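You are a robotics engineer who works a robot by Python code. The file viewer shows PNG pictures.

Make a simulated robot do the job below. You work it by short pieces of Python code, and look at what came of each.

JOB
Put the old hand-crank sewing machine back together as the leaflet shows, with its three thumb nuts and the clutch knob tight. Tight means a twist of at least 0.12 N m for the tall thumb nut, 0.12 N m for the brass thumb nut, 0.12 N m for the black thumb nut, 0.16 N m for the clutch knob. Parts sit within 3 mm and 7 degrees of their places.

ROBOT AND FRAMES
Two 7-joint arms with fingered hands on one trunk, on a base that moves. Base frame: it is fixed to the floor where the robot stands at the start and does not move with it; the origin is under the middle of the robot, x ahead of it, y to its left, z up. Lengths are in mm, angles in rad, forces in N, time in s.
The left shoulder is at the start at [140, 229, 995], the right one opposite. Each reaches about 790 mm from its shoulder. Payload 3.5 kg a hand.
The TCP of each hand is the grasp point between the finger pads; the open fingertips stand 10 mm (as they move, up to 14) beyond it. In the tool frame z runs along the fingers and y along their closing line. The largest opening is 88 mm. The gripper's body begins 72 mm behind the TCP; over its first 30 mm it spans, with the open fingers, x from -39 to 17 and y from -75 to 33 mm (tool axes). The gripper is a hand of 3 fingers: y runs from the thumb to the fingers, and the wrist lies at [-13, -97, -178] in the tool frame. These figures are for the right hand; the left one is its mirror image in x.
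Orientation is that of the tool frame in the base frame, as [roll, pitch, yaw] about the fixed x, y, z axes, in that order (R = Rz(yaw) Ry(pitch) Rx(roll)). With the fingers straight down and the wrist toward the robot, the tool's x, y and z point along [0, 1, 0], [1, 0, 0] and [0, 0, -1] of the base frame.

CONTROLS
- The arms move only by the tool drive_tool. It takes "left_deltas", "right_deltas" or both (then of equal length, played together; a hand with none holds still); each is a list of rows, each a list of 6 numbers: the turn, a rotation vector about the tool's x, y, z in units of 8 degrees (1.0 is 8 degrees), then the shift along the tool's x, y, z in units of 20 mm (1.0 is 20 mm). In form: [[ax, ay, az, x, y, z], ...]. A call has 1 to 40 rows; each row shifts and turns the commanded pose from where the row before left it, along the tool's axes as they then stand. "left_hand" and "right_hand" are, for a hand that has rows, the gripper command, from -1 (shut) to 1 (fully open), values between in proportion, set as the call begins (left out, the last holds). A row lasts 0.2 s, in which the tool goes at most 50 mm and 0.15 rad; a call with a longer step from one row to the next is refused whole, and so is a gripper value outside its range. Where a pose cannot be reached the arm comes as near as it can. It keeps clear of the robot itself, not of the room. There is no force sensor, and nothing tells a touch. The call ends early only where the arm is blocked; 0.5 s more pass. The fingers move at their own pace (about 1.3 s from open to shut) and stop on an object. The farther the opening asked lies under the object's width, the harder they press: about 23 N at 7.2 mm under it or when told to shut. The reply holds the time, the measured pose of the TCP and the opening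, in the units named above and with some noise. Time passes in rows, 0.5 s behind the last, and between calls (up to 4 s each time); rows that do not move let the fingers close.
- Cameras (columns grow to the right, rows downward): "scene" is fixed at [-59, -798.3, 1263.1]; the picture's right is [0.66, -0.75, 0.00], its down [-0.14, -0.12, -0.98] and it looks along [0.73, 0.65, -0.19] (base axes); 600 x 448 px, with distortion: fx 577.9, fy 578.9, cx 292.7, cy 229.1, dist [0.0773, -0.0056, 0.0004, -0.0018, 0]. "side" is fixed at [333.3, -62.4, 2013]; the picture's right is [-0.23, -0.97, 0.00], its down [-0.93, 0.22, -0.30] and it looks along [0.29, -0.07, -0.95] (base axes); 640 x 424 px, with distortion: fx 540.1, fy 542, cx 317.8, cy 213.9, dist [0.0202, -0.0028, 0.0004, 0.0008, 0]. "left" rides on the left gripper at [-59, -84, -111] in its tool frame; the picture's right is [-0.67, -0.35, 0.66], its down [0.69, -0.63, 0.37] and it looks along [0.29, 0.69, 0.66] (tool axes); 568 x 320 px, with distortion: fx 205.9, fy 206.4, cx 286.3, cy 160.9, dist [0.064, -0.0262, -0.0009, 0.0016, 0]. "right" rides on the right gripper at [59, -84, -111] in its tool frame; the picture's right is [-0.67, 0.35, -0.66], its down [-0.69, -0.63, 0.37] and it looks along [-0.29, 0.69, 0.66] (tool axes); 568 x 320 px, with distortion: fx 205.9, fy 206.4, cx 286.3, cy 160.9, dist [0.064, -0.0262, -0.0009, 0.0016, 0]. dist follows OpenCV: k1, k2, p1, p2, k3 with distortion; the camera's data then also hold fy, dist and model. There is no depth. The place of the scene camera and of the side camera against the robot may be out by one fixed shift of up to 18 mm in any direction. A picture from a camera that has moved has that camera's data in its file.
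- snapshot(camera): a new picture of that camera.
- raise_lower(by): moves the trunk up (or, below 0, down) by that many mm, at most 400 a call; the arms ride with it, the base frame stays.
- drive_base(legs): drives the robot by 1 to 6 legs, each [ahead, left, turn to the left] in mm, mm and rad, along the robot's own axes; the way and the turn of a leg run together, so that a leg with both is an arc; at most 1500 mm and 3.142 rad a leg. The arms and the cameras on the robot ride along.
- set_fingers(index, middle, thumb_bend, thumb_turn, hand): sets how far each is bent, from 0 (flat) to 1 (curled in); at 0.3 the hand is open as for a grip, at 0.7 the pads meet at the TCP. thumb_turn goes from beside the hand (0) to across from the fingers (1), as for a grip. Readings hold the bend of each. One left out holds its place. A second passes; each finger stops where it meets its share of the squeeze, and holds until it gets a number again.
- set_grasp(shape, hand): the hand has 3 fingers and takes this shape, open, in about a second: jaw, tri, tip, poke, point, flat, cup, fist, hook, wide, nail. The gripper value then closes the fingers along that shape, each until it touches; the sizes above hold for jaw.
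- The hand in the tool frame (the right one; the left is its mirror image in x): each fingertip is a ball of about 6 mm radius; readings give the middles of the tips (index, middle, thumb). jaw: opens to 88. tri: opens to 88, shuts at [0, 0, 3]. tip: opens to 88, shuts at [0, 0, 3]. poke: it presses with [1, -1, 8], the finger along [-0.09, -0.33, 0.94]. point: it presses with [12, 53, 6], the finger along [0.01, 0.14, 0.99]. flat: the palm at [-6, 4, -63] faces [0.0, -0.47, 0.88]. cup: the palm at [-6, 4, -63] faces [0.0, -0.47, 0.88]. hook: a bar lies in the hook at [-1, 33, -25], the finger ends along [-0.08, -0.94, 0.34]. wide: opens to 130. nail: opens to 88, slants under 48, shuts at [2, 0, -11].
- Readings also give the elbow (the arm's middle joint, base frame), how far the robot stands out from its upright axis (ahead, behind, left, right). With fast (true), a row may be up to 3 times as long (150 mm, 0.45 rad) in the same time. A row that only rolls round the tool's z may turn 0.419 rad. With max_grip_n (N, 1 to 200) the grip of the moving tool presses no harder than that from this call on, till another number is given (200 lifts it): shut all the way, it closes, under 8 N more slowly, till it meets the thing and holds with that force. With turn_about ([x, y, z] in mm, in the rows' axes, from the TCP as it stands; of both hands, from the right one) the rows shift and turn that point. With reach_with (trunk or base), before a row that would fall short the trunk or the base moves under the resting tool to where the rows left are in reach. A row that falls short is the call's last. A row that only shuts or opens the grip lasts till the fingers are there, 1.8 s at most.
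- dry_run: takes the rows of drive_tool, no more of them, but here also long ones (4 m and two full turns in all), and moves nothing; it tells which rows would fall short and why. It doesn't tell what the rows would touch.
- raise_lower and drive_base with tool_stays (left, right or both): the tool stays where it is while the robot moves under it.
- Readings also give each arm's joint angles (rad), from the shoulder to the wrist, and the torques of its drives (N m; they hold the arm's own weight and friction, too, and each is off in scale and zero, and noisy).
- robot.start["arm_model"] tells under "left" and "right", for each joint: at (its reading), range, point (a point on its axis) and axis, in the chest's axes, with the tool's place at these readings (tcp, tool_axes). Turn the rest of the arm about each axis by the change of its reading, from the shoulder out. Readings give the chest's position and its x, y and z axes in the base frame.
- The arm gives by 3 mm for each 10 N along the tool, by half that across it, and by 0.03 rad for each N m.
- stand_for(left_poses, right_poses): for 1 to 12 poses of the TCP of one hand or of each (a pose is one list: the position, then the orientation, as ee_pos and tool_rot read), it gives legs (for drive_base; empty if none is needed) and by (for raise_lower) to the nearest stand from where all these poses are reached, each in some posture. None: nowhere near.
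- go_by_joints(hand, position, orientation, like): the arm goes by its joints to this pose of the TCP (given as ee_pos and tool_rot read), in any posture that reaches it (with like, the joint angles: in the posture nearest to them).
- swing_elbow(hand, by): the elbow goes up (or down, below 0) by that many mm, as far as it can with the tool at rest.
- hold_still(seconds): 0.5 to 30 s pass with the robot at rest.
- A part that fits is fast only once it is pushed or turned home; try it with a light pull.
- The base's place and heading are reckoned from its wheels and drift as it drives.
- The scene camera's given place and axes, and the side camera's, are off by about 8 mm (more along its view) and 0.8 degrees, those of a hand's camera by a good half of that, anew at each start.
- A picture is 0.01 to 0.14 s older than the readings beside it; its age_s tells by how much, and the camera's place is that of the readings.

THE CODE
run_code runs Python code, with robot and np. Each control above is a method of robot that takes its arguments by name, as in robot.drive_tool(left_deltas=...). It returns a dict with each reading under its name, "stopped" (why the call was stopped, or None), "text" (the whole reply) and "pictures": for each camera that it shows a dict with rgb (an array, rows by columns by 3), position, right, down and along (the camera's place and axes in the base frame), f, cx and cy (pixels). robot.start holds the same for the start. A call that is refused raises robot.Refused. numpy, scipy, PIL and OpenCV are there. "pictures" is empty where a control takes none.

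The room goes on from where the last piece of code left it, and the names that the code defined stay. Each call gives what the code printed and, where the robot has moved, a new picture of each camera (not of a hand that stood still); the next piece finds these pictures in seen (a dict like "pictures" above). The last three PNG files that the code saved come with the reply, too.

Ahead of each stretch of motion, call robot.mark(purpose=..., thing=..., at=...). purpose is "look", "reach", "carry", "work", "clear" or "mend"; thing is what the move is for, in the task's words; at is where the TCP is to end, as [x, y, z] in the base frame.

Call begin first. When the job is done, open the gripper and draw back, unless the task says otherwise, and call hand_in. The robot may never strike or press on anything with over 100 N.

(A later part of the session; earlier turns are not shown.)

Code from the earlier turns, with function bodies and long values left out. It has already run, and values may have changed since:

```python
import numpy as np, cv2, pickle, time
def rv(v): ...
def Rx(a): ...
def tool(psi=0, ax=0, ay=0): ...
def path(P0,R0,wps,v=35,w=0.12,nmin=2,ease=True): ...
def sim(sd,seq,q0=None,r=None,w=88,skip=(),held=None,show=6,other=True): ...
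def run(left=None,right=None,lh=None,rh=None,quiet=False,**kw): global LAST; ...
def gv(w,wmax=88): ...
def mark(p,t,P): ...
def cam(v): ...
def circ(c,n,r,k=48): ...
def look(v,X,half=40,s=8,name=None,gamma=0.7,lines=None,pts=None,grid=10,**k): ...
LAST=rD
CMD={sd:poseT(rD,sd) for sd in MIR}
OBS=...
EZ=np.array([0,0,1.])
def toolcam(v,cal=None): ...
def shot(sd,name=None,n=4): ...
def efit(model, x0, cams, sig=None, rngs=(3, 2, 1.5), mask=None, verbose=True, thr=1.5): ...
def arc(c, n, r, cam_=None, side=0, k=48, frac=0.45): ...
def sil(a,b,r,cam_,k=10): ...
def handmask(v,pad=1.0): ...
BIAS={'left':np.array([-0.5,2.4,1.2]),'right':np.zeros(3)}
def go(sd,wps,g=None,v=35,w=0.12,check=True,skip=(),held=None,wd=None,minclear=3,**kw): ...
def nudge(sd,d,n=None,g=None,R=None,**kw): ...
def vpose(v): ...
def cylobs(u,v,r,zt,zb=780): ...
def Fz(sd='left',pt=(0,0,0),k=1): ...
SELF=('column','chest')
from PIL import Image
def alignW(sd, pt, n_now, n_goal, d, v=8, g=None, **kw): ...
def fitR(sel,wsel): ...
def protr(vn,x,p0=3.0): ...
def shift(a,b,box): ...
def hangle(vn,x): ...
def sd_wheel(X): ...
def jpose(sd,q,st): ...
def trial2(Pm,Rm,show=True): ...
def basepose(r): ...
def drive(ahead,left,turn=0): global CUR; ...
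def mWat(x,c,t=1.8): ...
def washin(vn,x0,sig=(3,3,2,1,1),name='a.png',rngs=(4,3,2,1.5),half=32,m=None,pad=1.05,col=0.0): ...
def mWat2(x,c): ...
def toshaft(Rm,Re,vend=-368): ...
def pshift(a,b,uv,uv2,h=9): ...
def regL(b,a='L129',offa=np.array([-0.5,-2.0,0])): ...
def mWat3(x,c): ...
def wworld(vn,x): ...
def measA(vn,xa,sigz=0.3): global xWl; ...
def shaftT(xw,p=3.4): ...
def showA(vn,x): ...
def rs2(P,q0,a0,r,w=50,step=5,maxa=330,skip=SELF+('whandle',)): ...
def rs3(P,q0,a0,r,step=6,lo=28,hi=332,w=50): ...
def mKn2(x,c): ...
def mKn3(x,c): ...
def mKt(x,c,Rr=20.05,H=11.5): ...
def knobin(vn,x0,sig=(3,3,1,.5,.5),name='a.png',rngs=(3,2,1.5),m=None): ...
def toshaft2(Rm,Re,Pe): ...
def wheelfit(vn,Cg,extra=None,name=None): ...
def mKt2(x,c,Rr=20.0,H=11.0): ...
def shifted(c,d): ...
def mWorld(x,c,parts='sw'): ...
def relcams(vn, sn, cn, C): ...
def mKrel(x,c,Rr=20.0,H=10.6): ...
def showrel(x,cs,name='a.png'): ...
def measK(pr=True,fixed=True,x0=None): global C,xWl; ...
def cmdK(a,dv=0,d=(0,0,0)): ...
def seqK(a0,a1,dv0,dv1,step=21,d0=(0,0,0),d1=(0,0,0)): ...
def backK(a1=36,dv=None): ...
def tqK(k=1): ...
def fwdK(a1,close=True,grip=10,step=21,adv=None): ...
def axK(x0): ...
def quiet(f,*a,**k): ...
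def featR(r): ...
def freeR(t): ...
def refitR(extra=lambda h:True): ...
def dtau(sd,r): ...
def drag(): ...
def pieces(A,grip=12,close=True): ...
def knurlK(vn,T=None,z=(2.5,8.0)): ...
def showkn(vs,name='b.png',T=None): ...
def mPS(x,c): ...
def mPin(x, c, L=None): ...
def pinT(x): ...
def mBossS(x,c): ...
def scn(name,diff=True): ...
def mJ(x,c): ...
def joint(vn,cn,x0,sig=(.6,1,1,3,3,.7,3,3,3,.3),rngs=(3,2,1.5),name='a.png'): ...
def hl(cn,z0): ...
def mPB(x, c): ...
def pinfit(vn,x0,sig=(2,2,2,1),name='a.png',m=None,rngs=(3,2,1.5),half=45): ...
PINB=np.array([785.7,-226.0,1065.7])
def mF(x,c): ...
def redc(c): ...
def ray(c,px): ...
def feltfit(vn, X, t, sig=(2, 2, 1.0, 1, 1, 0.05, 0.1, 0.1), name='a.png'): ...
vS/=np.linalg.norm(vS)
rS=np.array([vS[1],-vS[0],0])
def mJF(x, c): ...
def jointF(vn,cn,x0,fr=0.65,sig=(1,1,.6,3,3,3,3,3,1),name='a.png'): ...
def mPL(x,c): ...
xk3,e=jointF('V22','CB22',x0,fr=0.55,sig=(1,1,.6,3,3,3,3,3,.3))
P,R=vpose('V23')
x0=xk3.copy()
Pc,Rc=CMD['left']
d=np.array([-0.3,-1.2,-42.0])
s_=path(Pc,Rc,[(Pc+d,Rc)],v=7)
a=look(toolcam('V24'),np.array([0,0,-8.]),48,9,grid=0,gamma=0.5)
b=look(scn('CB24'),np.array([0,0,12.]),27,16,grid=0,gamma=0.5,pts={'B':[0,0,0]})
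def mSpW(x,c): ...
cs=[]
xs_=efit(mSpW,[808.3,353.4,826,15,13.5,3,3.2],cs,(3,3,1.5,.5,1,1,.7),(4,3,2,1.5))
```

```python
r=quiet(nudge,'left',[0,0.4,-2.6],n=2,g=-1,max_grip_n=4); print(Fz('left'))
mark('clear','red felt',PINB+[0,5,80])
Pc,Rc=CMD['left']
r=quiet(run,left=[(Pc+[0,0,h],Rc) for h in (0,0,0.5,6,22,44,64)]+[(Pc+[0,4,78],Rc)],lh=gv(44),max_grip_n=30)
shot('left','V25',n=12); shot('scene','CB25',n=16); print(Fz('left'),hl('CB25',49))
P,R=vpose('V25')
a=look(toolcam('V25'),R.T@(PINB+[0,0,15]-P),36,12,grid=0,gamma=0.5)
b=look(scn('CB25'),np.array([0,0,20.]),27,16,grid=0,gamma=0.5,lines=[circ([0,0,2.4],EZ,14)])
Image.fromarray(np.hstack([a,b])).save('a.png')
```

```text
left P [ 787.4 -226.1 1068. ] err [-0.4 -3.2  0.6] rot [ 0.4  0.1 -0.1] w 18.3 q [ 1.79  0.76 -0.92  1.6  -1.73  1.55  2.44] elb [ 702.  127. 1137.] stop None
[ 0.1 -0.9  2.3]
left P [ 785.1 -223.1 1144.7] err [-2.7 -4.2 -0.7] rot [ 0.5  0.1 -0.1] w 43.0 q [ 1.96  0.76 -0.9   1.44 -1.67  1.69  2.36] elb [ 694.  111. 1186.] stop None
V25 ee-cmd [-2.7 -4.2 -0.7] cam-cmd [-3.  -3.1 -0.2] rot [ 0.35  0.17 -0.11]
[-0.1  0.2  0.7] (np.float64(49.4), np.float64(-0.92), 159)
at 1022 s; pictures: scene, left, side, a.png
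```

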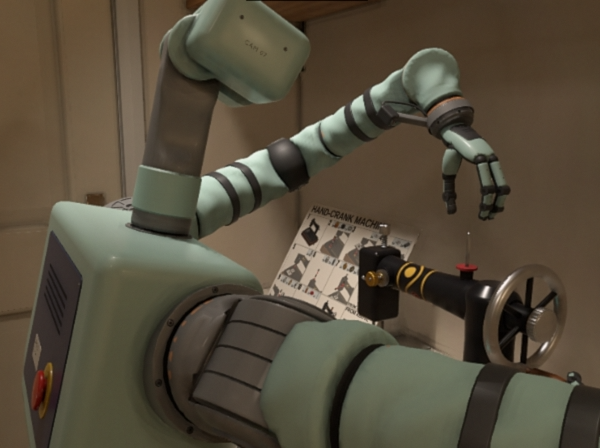

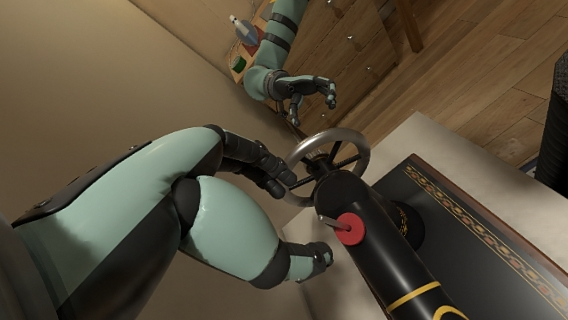

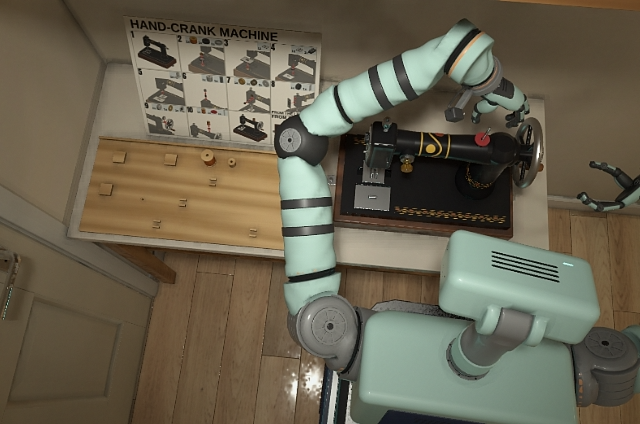

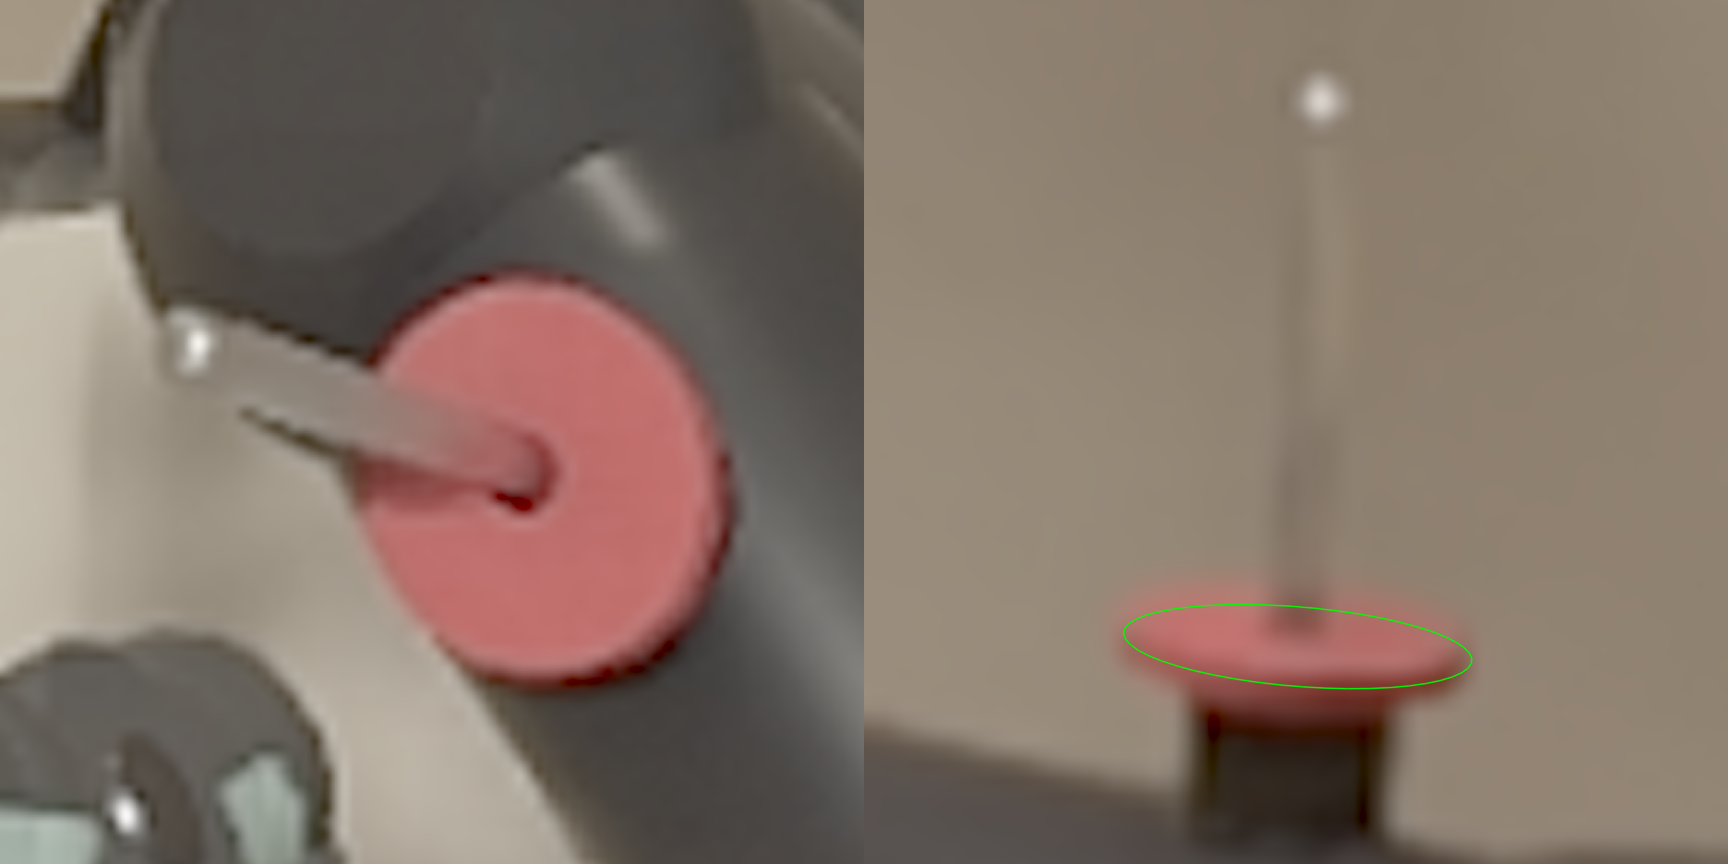

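```python
SP=np.array([808.6,352.8,825.7]); RS=tool(-65)@Rx(-1.2); BIAS['left']=np.array([-1.2,-3.5,1.8])
OBS['spool']=cylobs(SP[0],SP[1],15,826)
mark('reach','spool',SP+[0,0,-7])
w1=[((785,-60,1152),tool(-86)@Rx(-1.5)),((795,200,1010),tool(-73)@Rx(-1.3)),(SP+[0,-14,62],RS),(SP+[0,0,20]-RS@[1.3,-0.3,0],RS)]
r=quiet(go,'left',w1,g=gv(44),v=36,w=0.1,skip=tuple(SELF),wd=46,max_grip_n=30)
shot('left','W0',n=12); print(LAST['left_fingertips'],LAST['left_width'])
def mSp(x,c):
    n=rv(np.radians([x[3],x[4],0]))@EZ; a=np.array(x[:3]); b=a+n*37.8
    return [circ(a,n,14.85,48),circ(a,n,3.1,16),arc(b-n*0.3,n,15,c,1,frac=0.36),arc(b-n*3.5,n,13.6,c,1,frac=0.33)]+sil(a+n*9,b-n*4,13.6,c,14)
P,R=vpose('W0'); n0=R.T@-EZ; t0=np.degrees([-n0[1],n0[0]])
xs=washin('W0',np.r_[R.T@(SP-P),t0],(3,3,1.,.3,.3),'a.png',(4,3,2,1.5),half=46,m=mSp)
print('spool world',P+R@xs[:3])
```

```text
left 21 rows ikerr 0.0 q [ 0.89  1.57 -0.94  1.   -1.11  1.55  1.07] elbow [ 519.  338. 1083.] | tips/spool 14@20, fingers/spool 20@20, tips/spin 25@0, fingers/spin 30@0
left P [808.9 351.9 845.7] err [ 0.1 -3.6  1.8] rot [ 0.1 -0.1 -0.2] w 43.0 q [ 0.87  1.58 -0.93  1.01 -1.11  1.55  1.07] elb [ 518.  340. 1082.] stop None
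W0 ee-cmd [ 0.1 -3.6  1.8] cam-cmd [ 1.2 -2.  -1.6] rot [ 0.03 -0.15 -0.24]
[[-5.2, 27.9, 3.4], [9.1, 27.1, 3.9], [0.0, -29.2, 3.1]] 43.0
fit [-1.41 -1.15 17.75  1.15 -0.02] +- [0.22 0.28 0.52 0.24 0.24] n 127 med px 0.12
spool world [807.89 352.82 826.22]
at 1026 s; pictures: scene, left, side, a.png
```

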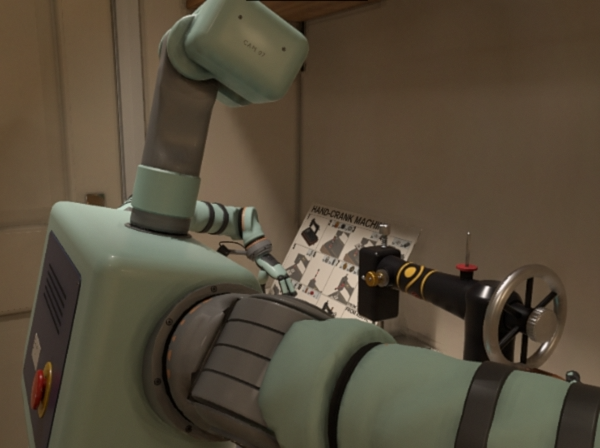

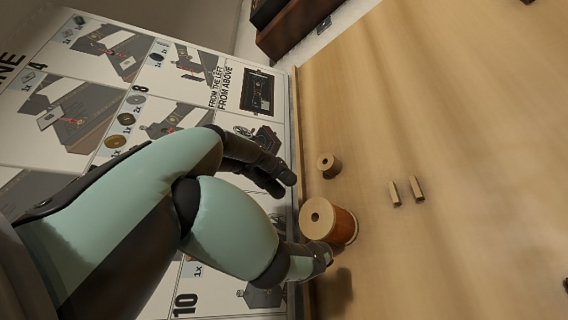

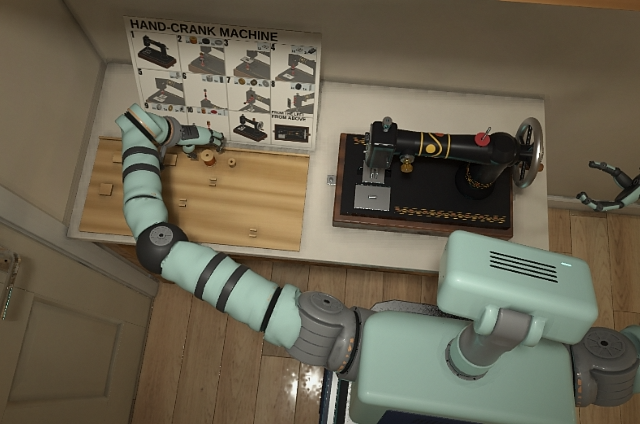

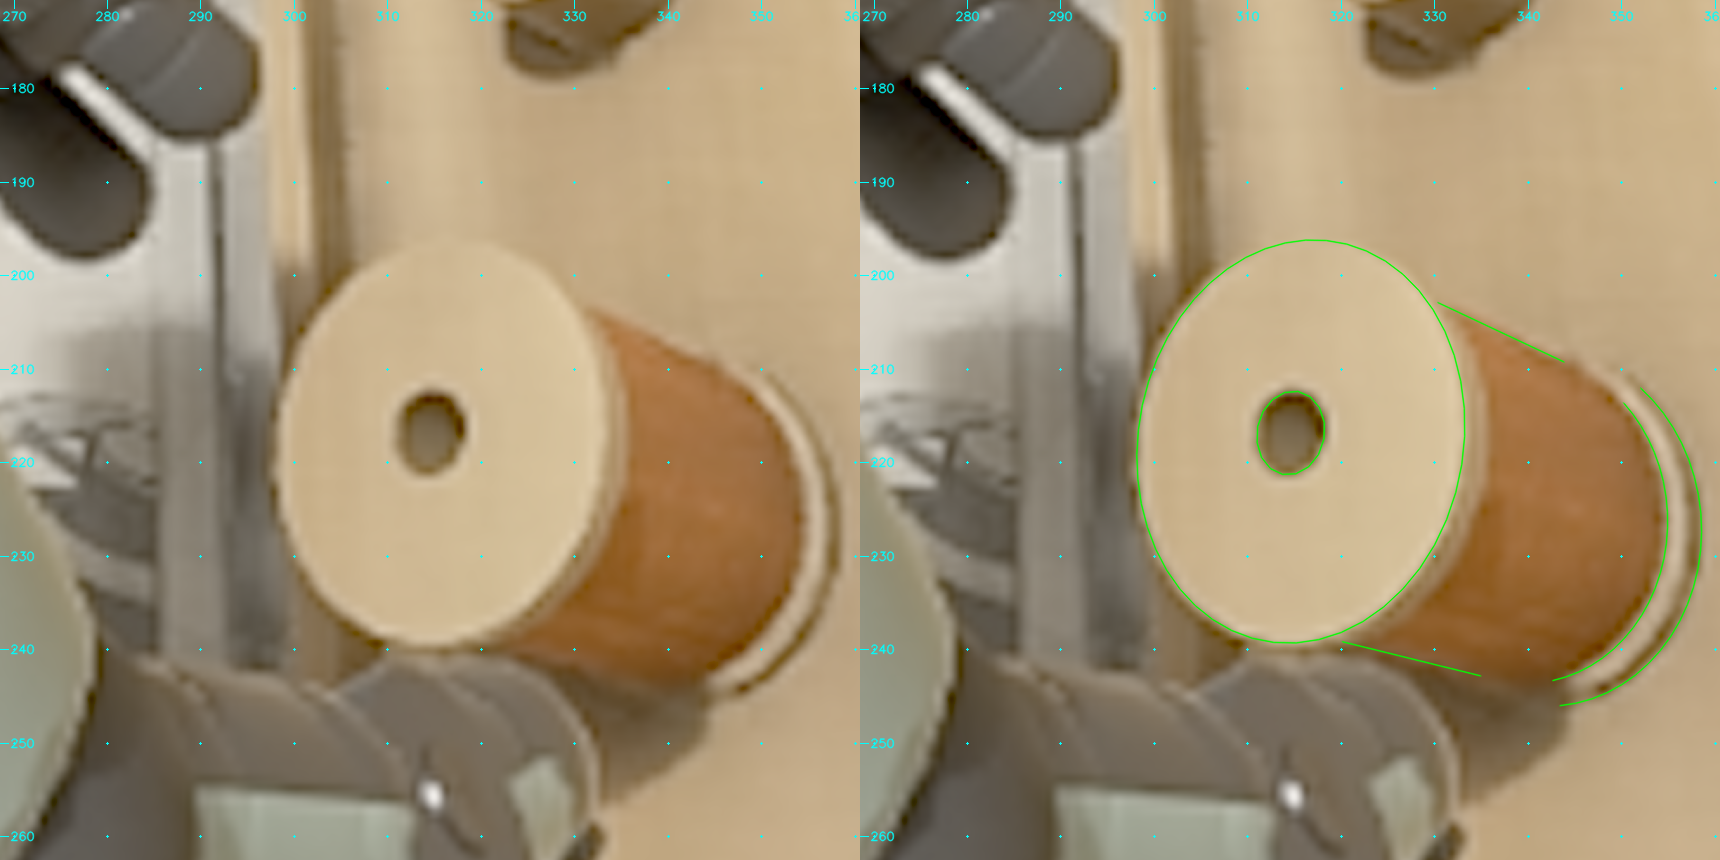

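```python
P,R=vpose('W0'); d=R@(xs[:3]-np.array([0.9,-0.5,-8.0]))
Pc,Rc=CMD['left']
r=quiet(run,left=path(Pc,Rc,[(Pc+d*[1,1,0.35],Rc),(Pc+d,Rc)],v=8),lh=gv(41),max_grip_n=30)
shot('left','W1',n=12); print(LAST['left_fingertips'],Fz('left'))
xs=washin('W1',np.r_[0.9,-0.5,-8,t0],(3,3,1.5,.3,.3),'a.png',(4,3,2,1.5),half=52,m=mSp)
```

```text
left P [806.2 350.3 818.7] err [-0.5 -4.4  0.6] rot [ 0.1 -0.1 -0.2] w 40.7 q [ 0.83  1.55 -0.92  1.01 -1.09  1.49  1.06] elb [ 518.  337. 1072.] stop None
W1 ee-cmd [-0.5 -4.4  0.6] cam-cmd [ 0.5 -2.9  0.4] rot [ 0.18 -0.14 -0.17]
[[-4.1, 26.0, 3.8], [8.8, 25.8, 4.7], [-0.6, -27.3, 3.1]] [-0.1 -0.3 -0.3]
fit [ 2.02 -1.26 -7.07  1.11 -0.07] +- [0.26 0.36 0.56 0.26 0.24] n 96 med px 0.12
at 1028 s; pictures: scene, left, side, a.png
```

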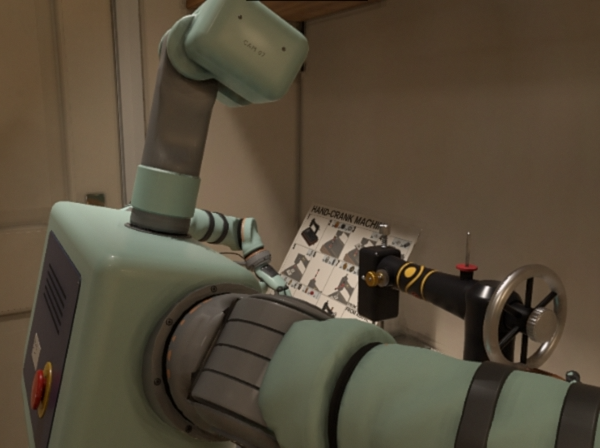

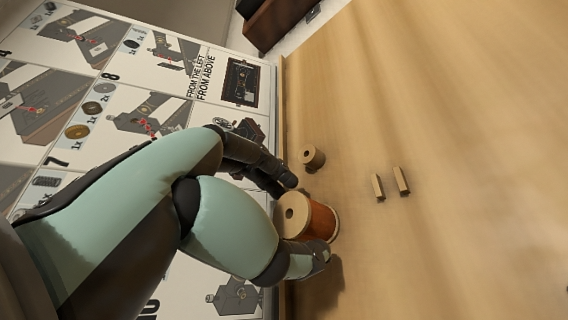

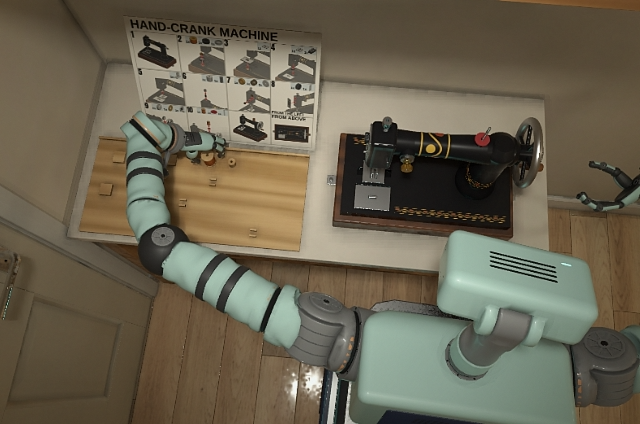

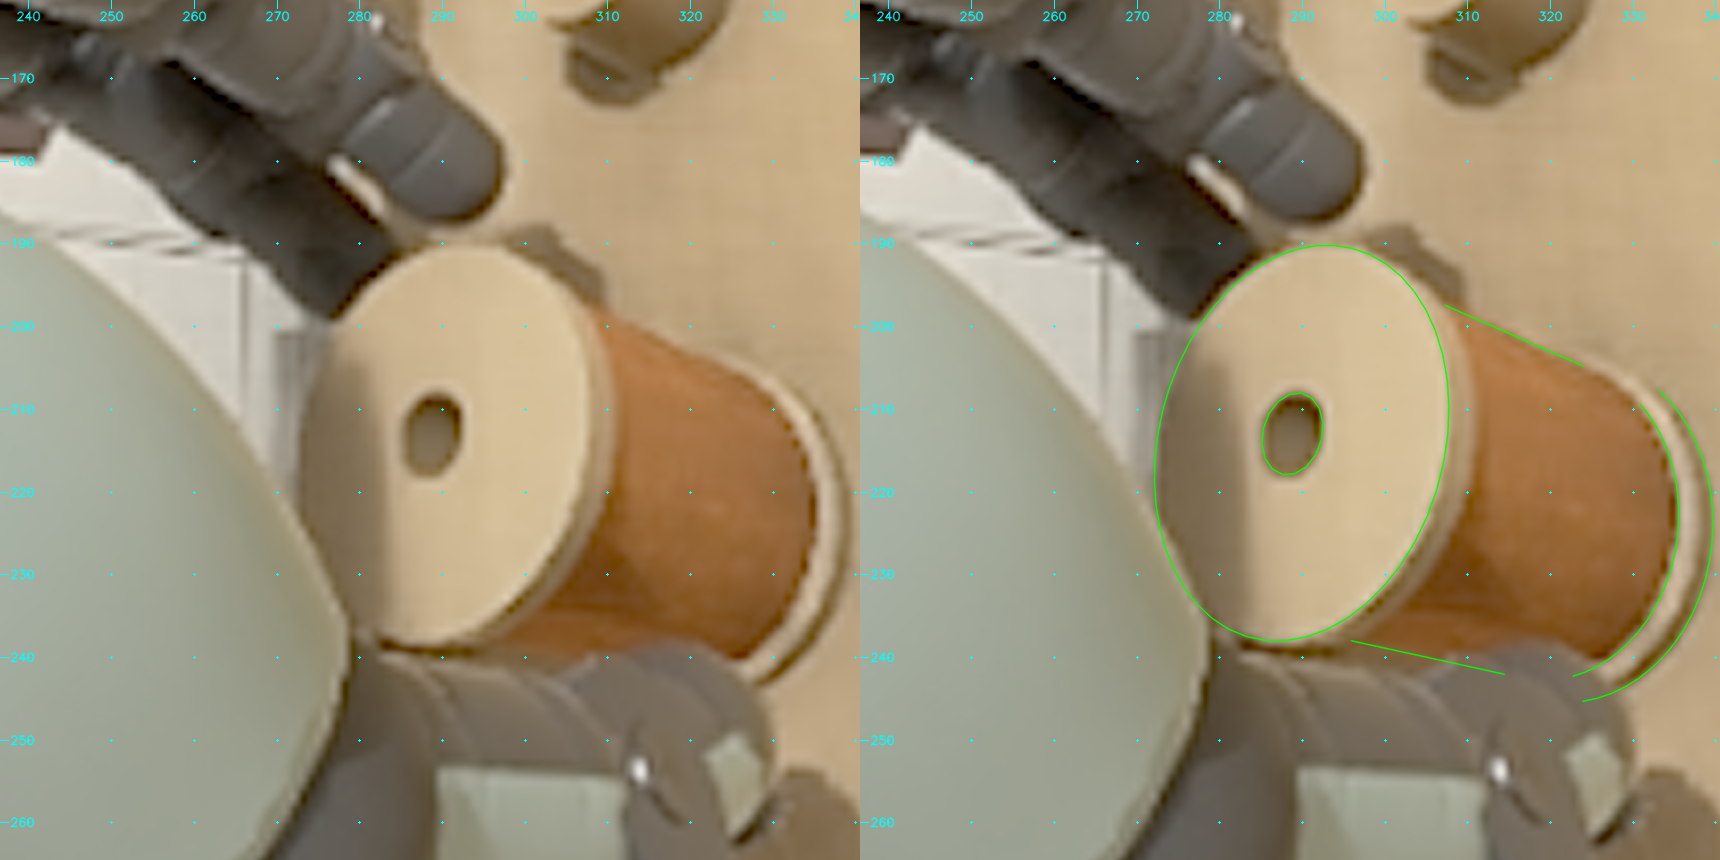

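```python
P,R=vpose('W1'); d=R@np.array([0.7,-1.0,0]); Pc,Rc=CMD['left']
r=quiet(run,left=[(Pc+d,Rc)]*6,lh=-1,max_grip_n=6); print(LAST['left_fingertips'],Fz('left'))
assert 15<LAST['left_width']<30
mark('carry','spool',PINB+[0,0,34]); OBS.pop('spool',None)
r=quiet(nudge,'left',[0,0,24],n=3,g=-1,max_grip_n=6)
shot('left','W2',n=12); print(LAST['left_fingertips'],Fz('left'))
xs=washin('W2',np.r_[1.0,-0.6,-7.2,t0],(2,2,1.,2,2),'a.png',(4,3,2,1.5),half=52,m=mSp)
```

```text
left P [807.2 352.1 820.4] err [ 0.3 -3.8  2.3] rot [ 0.1 -0.1 -0.2] w 22.8 q [ 0.83  1.55 -0.92  1.01 -1.09  1.5   1.05] elb [ 518.  340. 1073.] stop None
[[-4.8, 16.5, 2.8], [8.9, 15.3, 2.6], [0.0, -20.4, 3.3]] [-0.1 -0.   0.2]
left P [805.6 352.5 844.2] err [-1.3 -3.3  2.1] rot [ 0.2 -0.2 -0.2] w 22.8 q [ 0.85  1.6  -0.92  1.04 -1.09  1.53  1.07] elb [ 510.  340. 1087.] stop None
W2 ee-cmd [-1.3 -3.3  2.1] cam-cmd [-2.1 -2.4  0.7] rot [ 0.1  -0.01 -0.27]
[[-4.8, 16.5, 2.8], [8.9, 15.3, 2.6], [0.0, -20.4, 3.3]] [0.3 0.3 0.2]
fit [ 1.12 -1.88 -7.04 -0.01 -0.09] +- [0.35 0.51 0.75 0.55 0.42] n 83 med px 0.13
at 1031 s; pictures: scene, left, side, a.png
```

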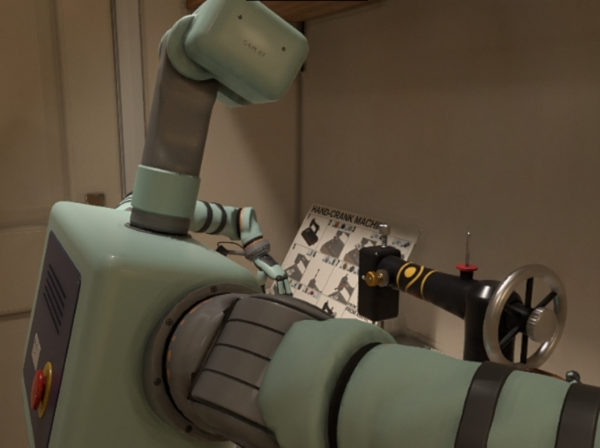

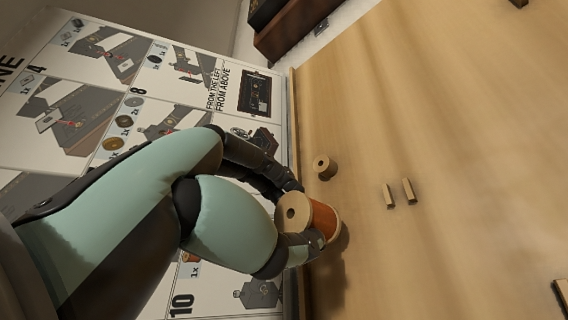

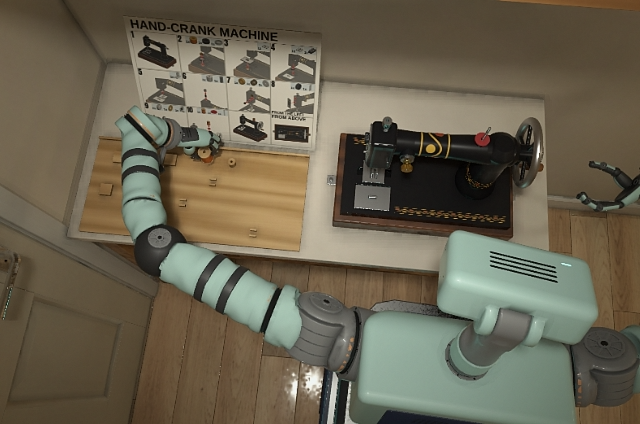

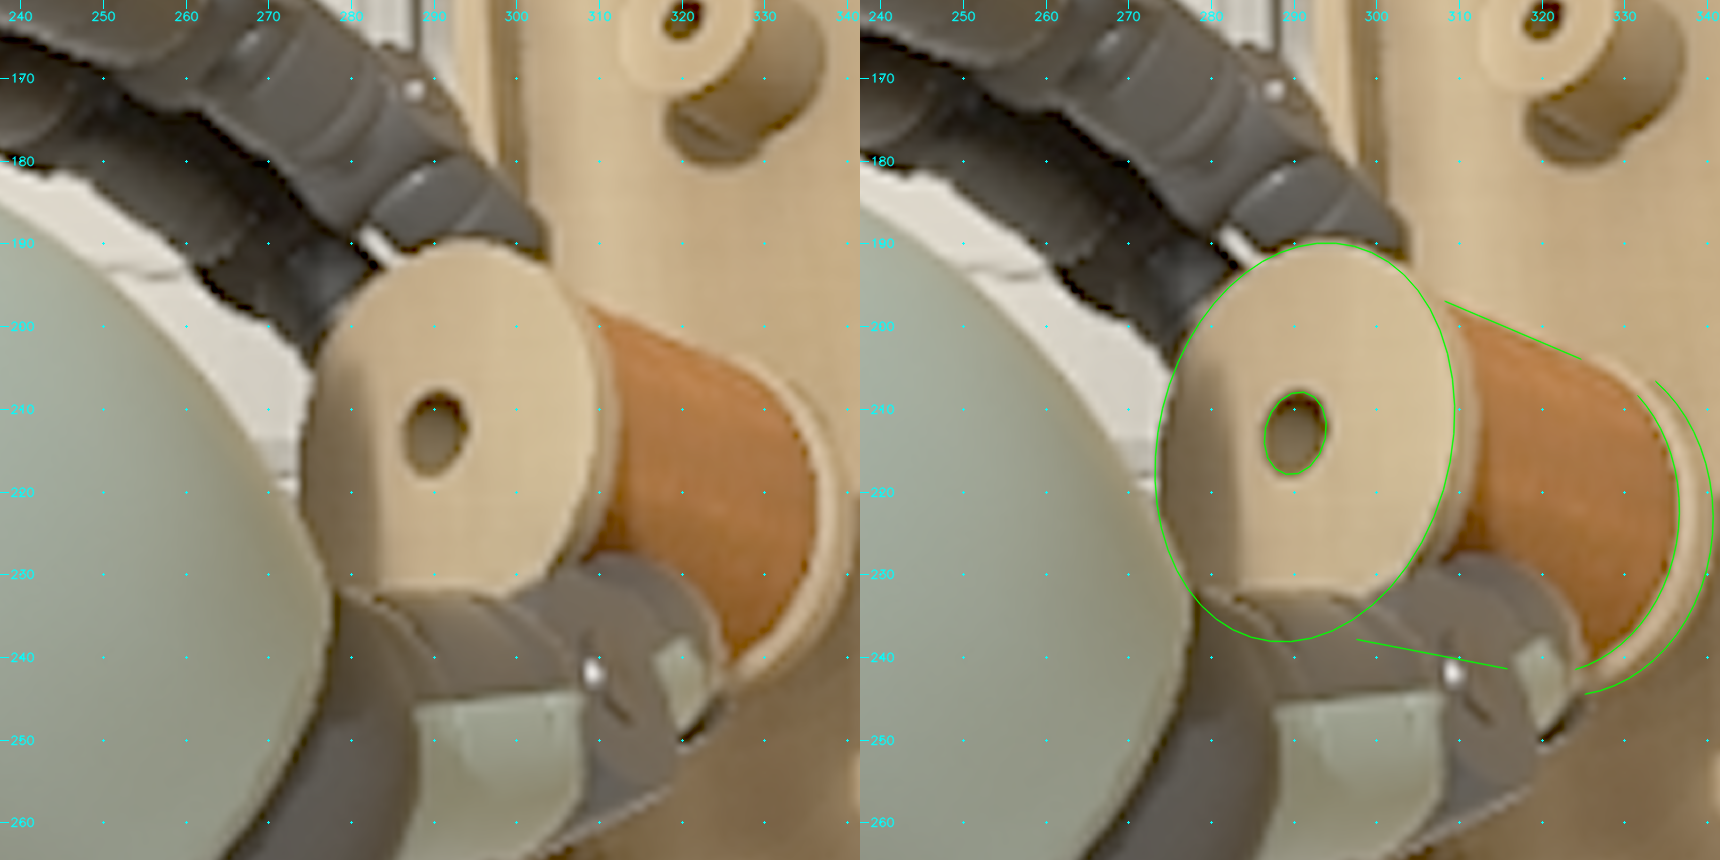

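```python
BIAS['left']=np.array([-2.0,-3.4,-0.4]); RB=tool(-90)@Rx(-1.7); PT=PINB+[0,1.3,50]; SB=xs[:3]+[0,0,37.8]
HS=np.array([np.r_[xs[:3]+[9*np.cos(a),9*np.sin(a),z],6.] for a in np.linspace(0,2*np.pi,7)[:-1] for z in (6,19,32)])
w1=[((802,320,895),tool(-68)@Rx(-1.3)),((785,130,1090),tool(-80)@Rx(-1.5)),((783,-50,1165),tool(-87)@Rx(-1.7)),(PT+[0,50,26]-RB@SB,RB),(PT+[0,0,11]-RB@SB,RB)]
r=quiet(go,'left',w1,g=-1,v=28,w=0.07,skip=tuple(SELF),held=HS,wd=24,max_grip_n=6)
shot('left','W3',n=12); shot('scene','CB26',n=16); print(LAST['left_fingertips'],LAST['left_width'],hl('CB26',49))
xs=washin('W3',xs,(2,2,1.,2,2),None,(3,2,1.5),m=mSp)
def mJS(x,c):
    # x: spool top centre (3), tilts (2), boss centre (3); all in the tool frame
    R=c['R']; B=np.array(x[5:8]); n=rv(np.radians([x[3],x[4],0]))@EZ; a=np.array(x[:3])
    if c['k']=='l':
        up=R.T@EZ; Fc=B+up*2.4+R.T@FOFF
        return mSp(x[:5],c)+[arc(Fc,up,14.03,c,1,frac=c['fr'])]
    a=R@(a-B); n=R@n; b=a+n*37.8
    return sil(a+n*19,b-n*4,13.6,c,16)+[arc(b-n*0.2,n,15,c,1,frac=0.42)]+sil(b-n*3.2,b,15,c,4)
# where the felt lies against the boss
P_,R_=vpose('V25'); cl=toolcam('V25'); cl.update(R=R_,mask=handmask('V25',1.02))
def mFP(x,c):
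    B=np.array(x[:3]); R=c['R']; up=R.T@EZ; t=B+R.T@(50*EZ+rS*-1.0+vS*x[3]); n=(t-B)/np.linalg.norm(t-B); Fc=B+up*2.4+R.T@np.array([x[4],x[5],0])
    return sil(B+n*6,t-n*2,2.5,c,30)+[arc(t-0.6*n,n,2.3,c,-1,frac=0.42,k=24),circ(Fc,up,14.03,48)]
xq=efit(mFP,np.r_[R_.T@(PINB-P_),0.9,0,0],[cl],(2,2,1,.3,.3,.3),(3,2,1.5)); FOFF=np.array([xq[4],xq[5],0])
def jointS(vn,cn,x0,fr=0.45,sig=(1,1,.6,2,2,3,3,3),name='a.png'):
    P,R=vpose(vn); cl=toolcam(vn); cl.update(k='l',R=R,fr=fr,mask=handmask(vn,0.97)); cl['f32']=255*(cl['f32']/255)**0.6
    cs=scn(cn); cs['R']=R; cs['w']=0.7
    x=efit(mJS,x0,[cl,cs],sig,(3,2,1.5)); B=x[5:8]; t=B+R.T@(50*EZ+rS*-1.0+vS*0.9); n=rv(np.radians([x[3],x[4],0]))@EZ
    if name: Image.fromarray(np.hstack([look(cl,(x[:3]+B)/2,56,8,grid=0,gamma=1,lines=mJS(x,cl)),look(cs,R@(x[:3]-B)-[0,0,32],32,14,grid=0,gamma=0.5,lines=mJS(x,cs))])).save(name)
    e=R@(x[:3]+n*37.8-t); print('spool bottom - pin top',e.round(2),'tilt',np.degrees((R@n)[:2]).round(1),'boss world',(P+R@B).round(1)); return x,e
P,R=vpose('W3'); xw,e=jointS('W3','CB26',np.r_[xs,R.T@(PINB-P)])
```

```text
left 27 rows ikerr 0.2 q [ 1.96  0.72 -0.86  1.39 -1.72  1.74  2.33] elbow [ 694.  100. 1184.] | held/spin 12@26, held/stand 29@0, held/nut6 34@17, tips/spin 35@26
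left P [ 787.2 -225.5 1158.4] err [ 0.6 -3.2  0.5] rot [ 0.2  0.1 -0.3] w 22.5 q [ 1.98  0.74 -0.87  1.4  -1.7   1.74  2.34] elb [ 694.  107. 1192.] stop None
W3 ee-cmd [ 0.6 -3.2  0.5] cam-cmd [-1.  -3.3  0.5] rot [ 0.4  -0.03 -0.45]
[[-4.8, 16.5, 2.8], [8.9, 15.3, 2.6], [-1.2, -20.0, 1.8]] 22.5 (np.float64(42.24), np.float64(-5.47), 50)
fit [ 0.96 -1.68 -7.21  0.43 -1.28] +- [0.34 0.49 0.72 0.54 0.4 ] n 85 med px 0.13
fit [ 0.35  2.11 78.94  0.67  0.23  0.33] +- [0.35 0.42 0.8  0.23 0.22 0.23] n 117 med px 0.12
fit [ 1.   -1.63 -7.17  0.4  -1.32 -0.03 -1.44 92.85] +- [0.24 0.33 0.46 0.47 0.38 0.26 0.27 0.7 ] n 177 med px 0.12
spool bottom - pin top [ 0.15  0.52 12.21] tilt [-1.3 -0.9] boss world [ 786.4 -226.2 1065.5]
at 1037 s; pictures: scene, left, side, a.png
```

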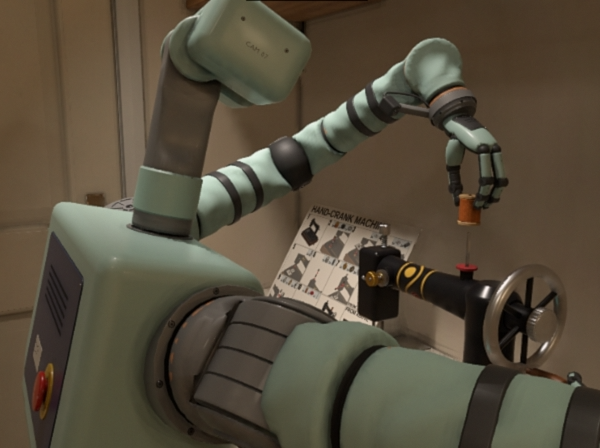

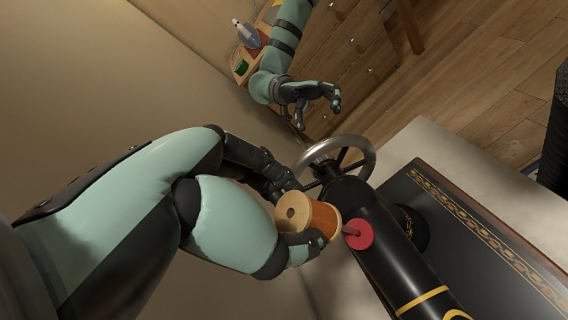

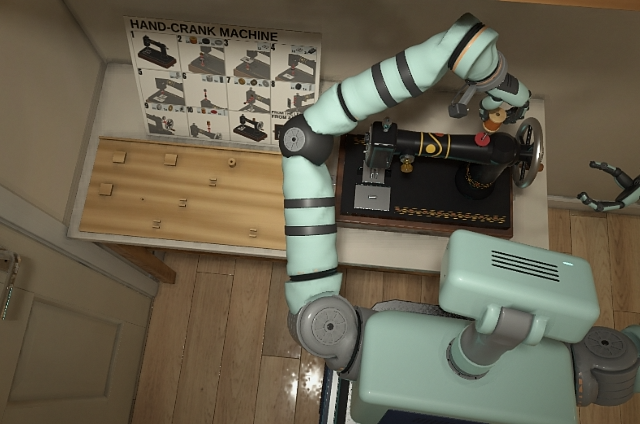

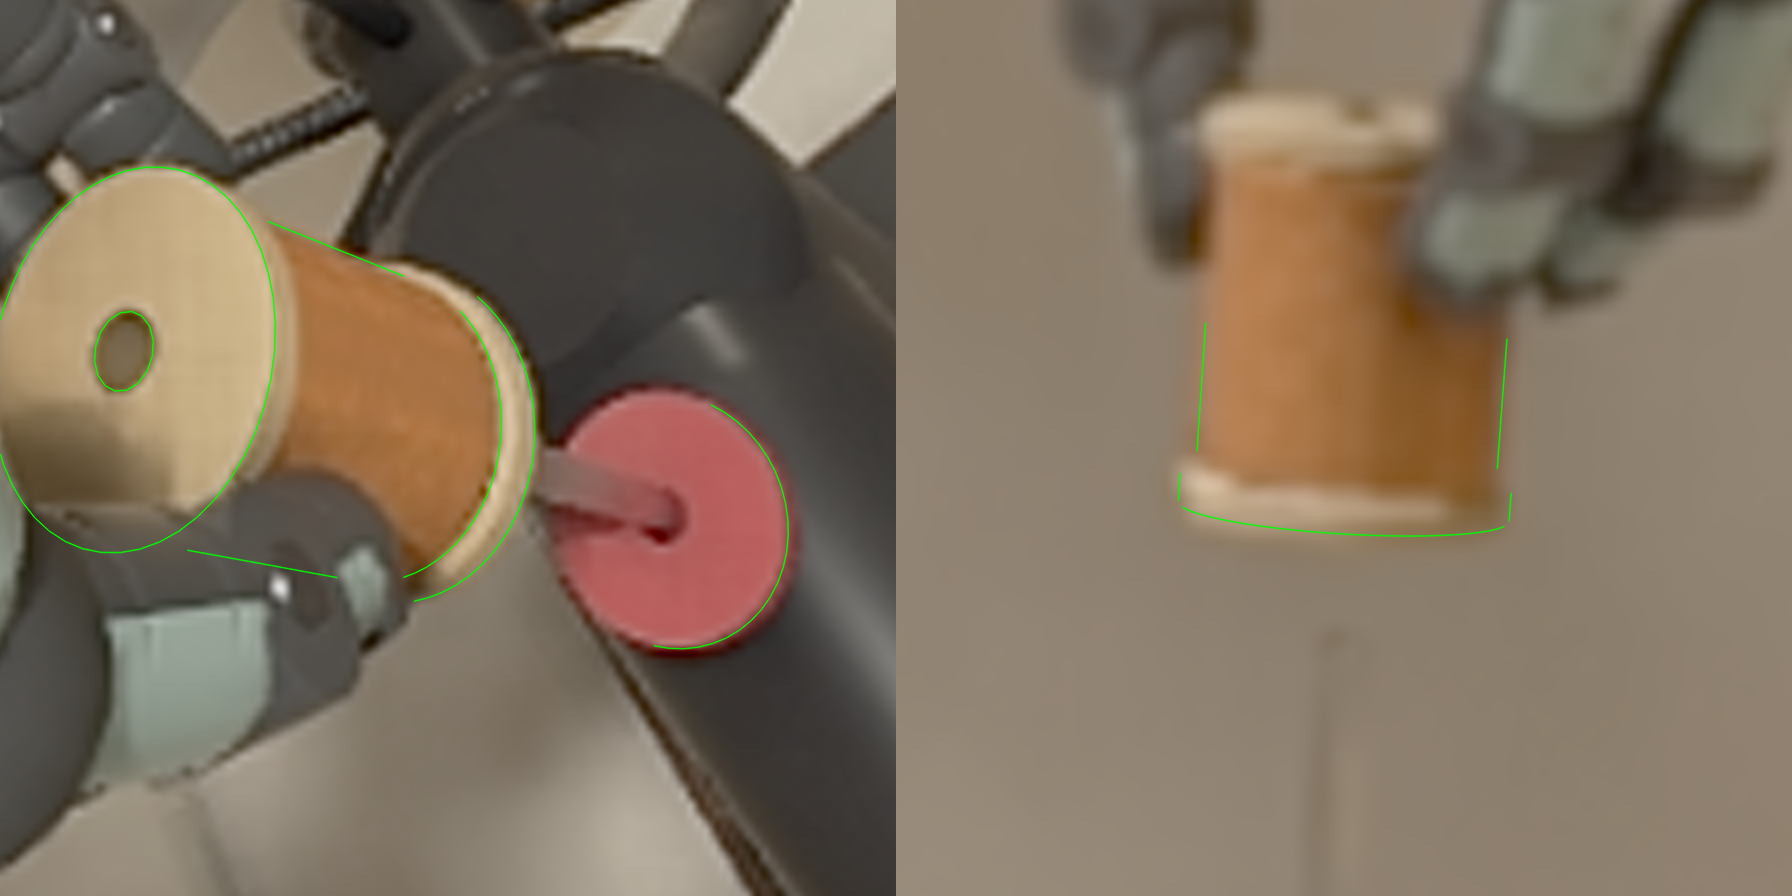

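```python
P,R=vpose('W3'); n=rv(np.radians([xw[3],xw[4],0]))@EZ; bS=xw[:3]+n*37.8; nP=-(50*EZ+rS*-1.0+vS*0.8); nP/=np.linalg.norm(nP)
r=quiet(alignW,'left',bS,R@n,nP,[-0.15,-0.5,-10.5],v=5,g=-1,max_grip_n=6)
shot('left','W4',n=12); shot('scene','CB27',n=16); print(Fz('left'))
P,R=vpose('W4'); x0=xw.copy(); x0[5:8]=bS+R.T@(np.array([0,0,-1.7])+nP*50)
xw2,e=jointS('W4','CB27',x0,fr=0.42)
```

```text
left P [ 784.8 -227.3 1147.8] err [-0.9 -4.8  0.4] rot [ 0.2  0.1 -0.4] w 22.5 q [ 1.95  0.75 -0.87  1.46 -1.71  1.7   2.37] elb [ 696.  109. 1182.] stop None
W4 ee-cmd [-0.9 -4.8  0.4] cam-cmd [-0.8 -4.7 -1. ] rot [ 0.34  0.11 -0.41]
[ 0.4  0.2 -0. ]
fit [ 1.05 -1.55 -7.06  0.36 -1.34 -0.19 -2.98 85.09] +- [0.24 0.33 0.45 0.46 0.39 0.39 0.28 0.61] n 179 med px 0.17
spool bottom - pin top [-0.85 -0.69  4.36] tilt [-0.1 -1.6] boss world [ 786.5 -227.1 1062. ]
at 1039 s; pictures: scene, left, side, a.png
```

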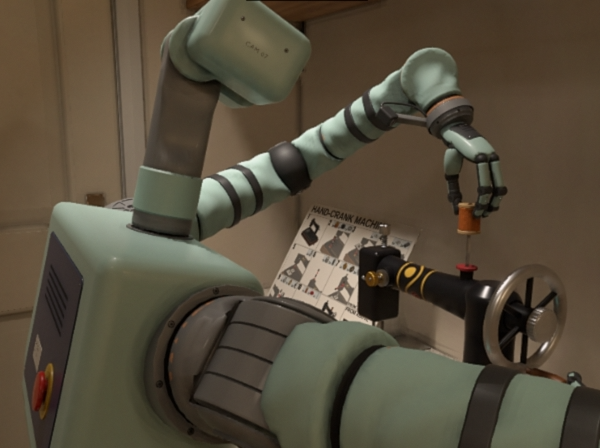

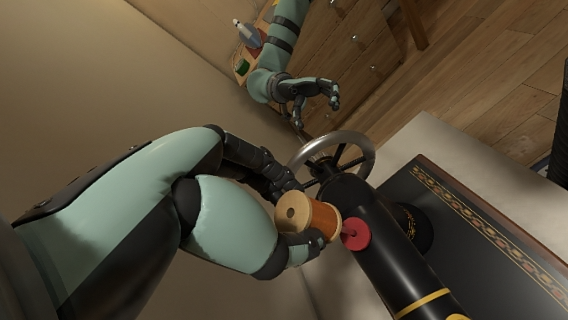

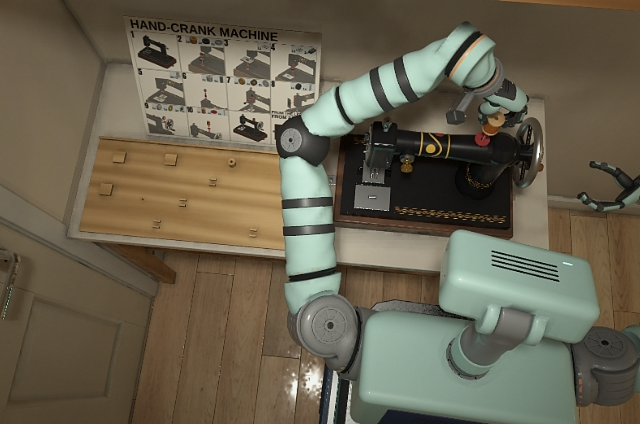

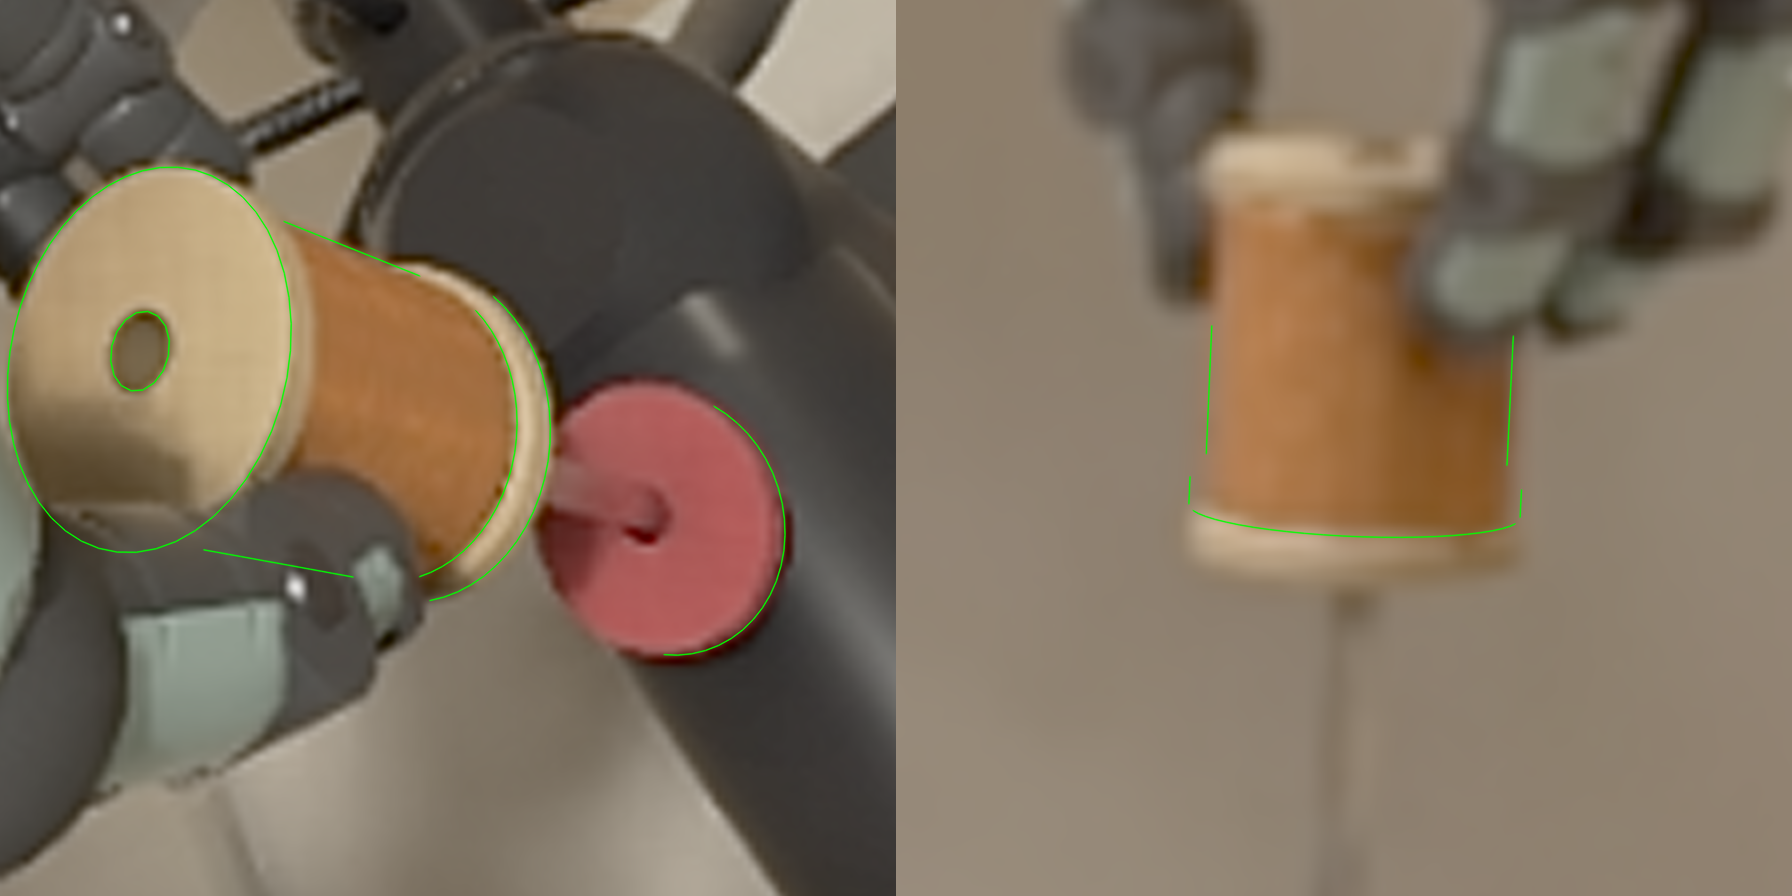

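```python
x0=xw2.copy(); x0[5:8]+=np.array([-1.2,-1.7,-4.0])*[0.5,0.5,1]
xw2,e=jointS('W4','CB27',x0,fr=0.42)
xw2,e=jointS('W4','CB27',xw2,fr=0.47)
```

```text
fit [ 0.96 -1.63 -7.17  0.52 -1.39 -0.5  -3.67 81.21] +- [0.24 0.33 0.45 0.45 0.38 0.27 0.3  0.64] n 179 med px 0.12
spool bottom - pin top [-0.59 -1.33  0.62] tilt [-0.1 -1.4] boss world [ 786.1 -226.3 1065.8]
fit [ 0.94 -1.66 -7.22  0.49 -1.36 -0.48 -3.56 82.11] +- [0.24 0.33 0.45 0.46 0.38 0.28 0.28 0.73] n 178 med px 0.13
spool bottom - pin top [-0.62 -1.19  1.56] tilt [-0.1 -1.4] boss world [ 786.2 -226.4 1064.9]
at 1039 s; pictures: a.png
```

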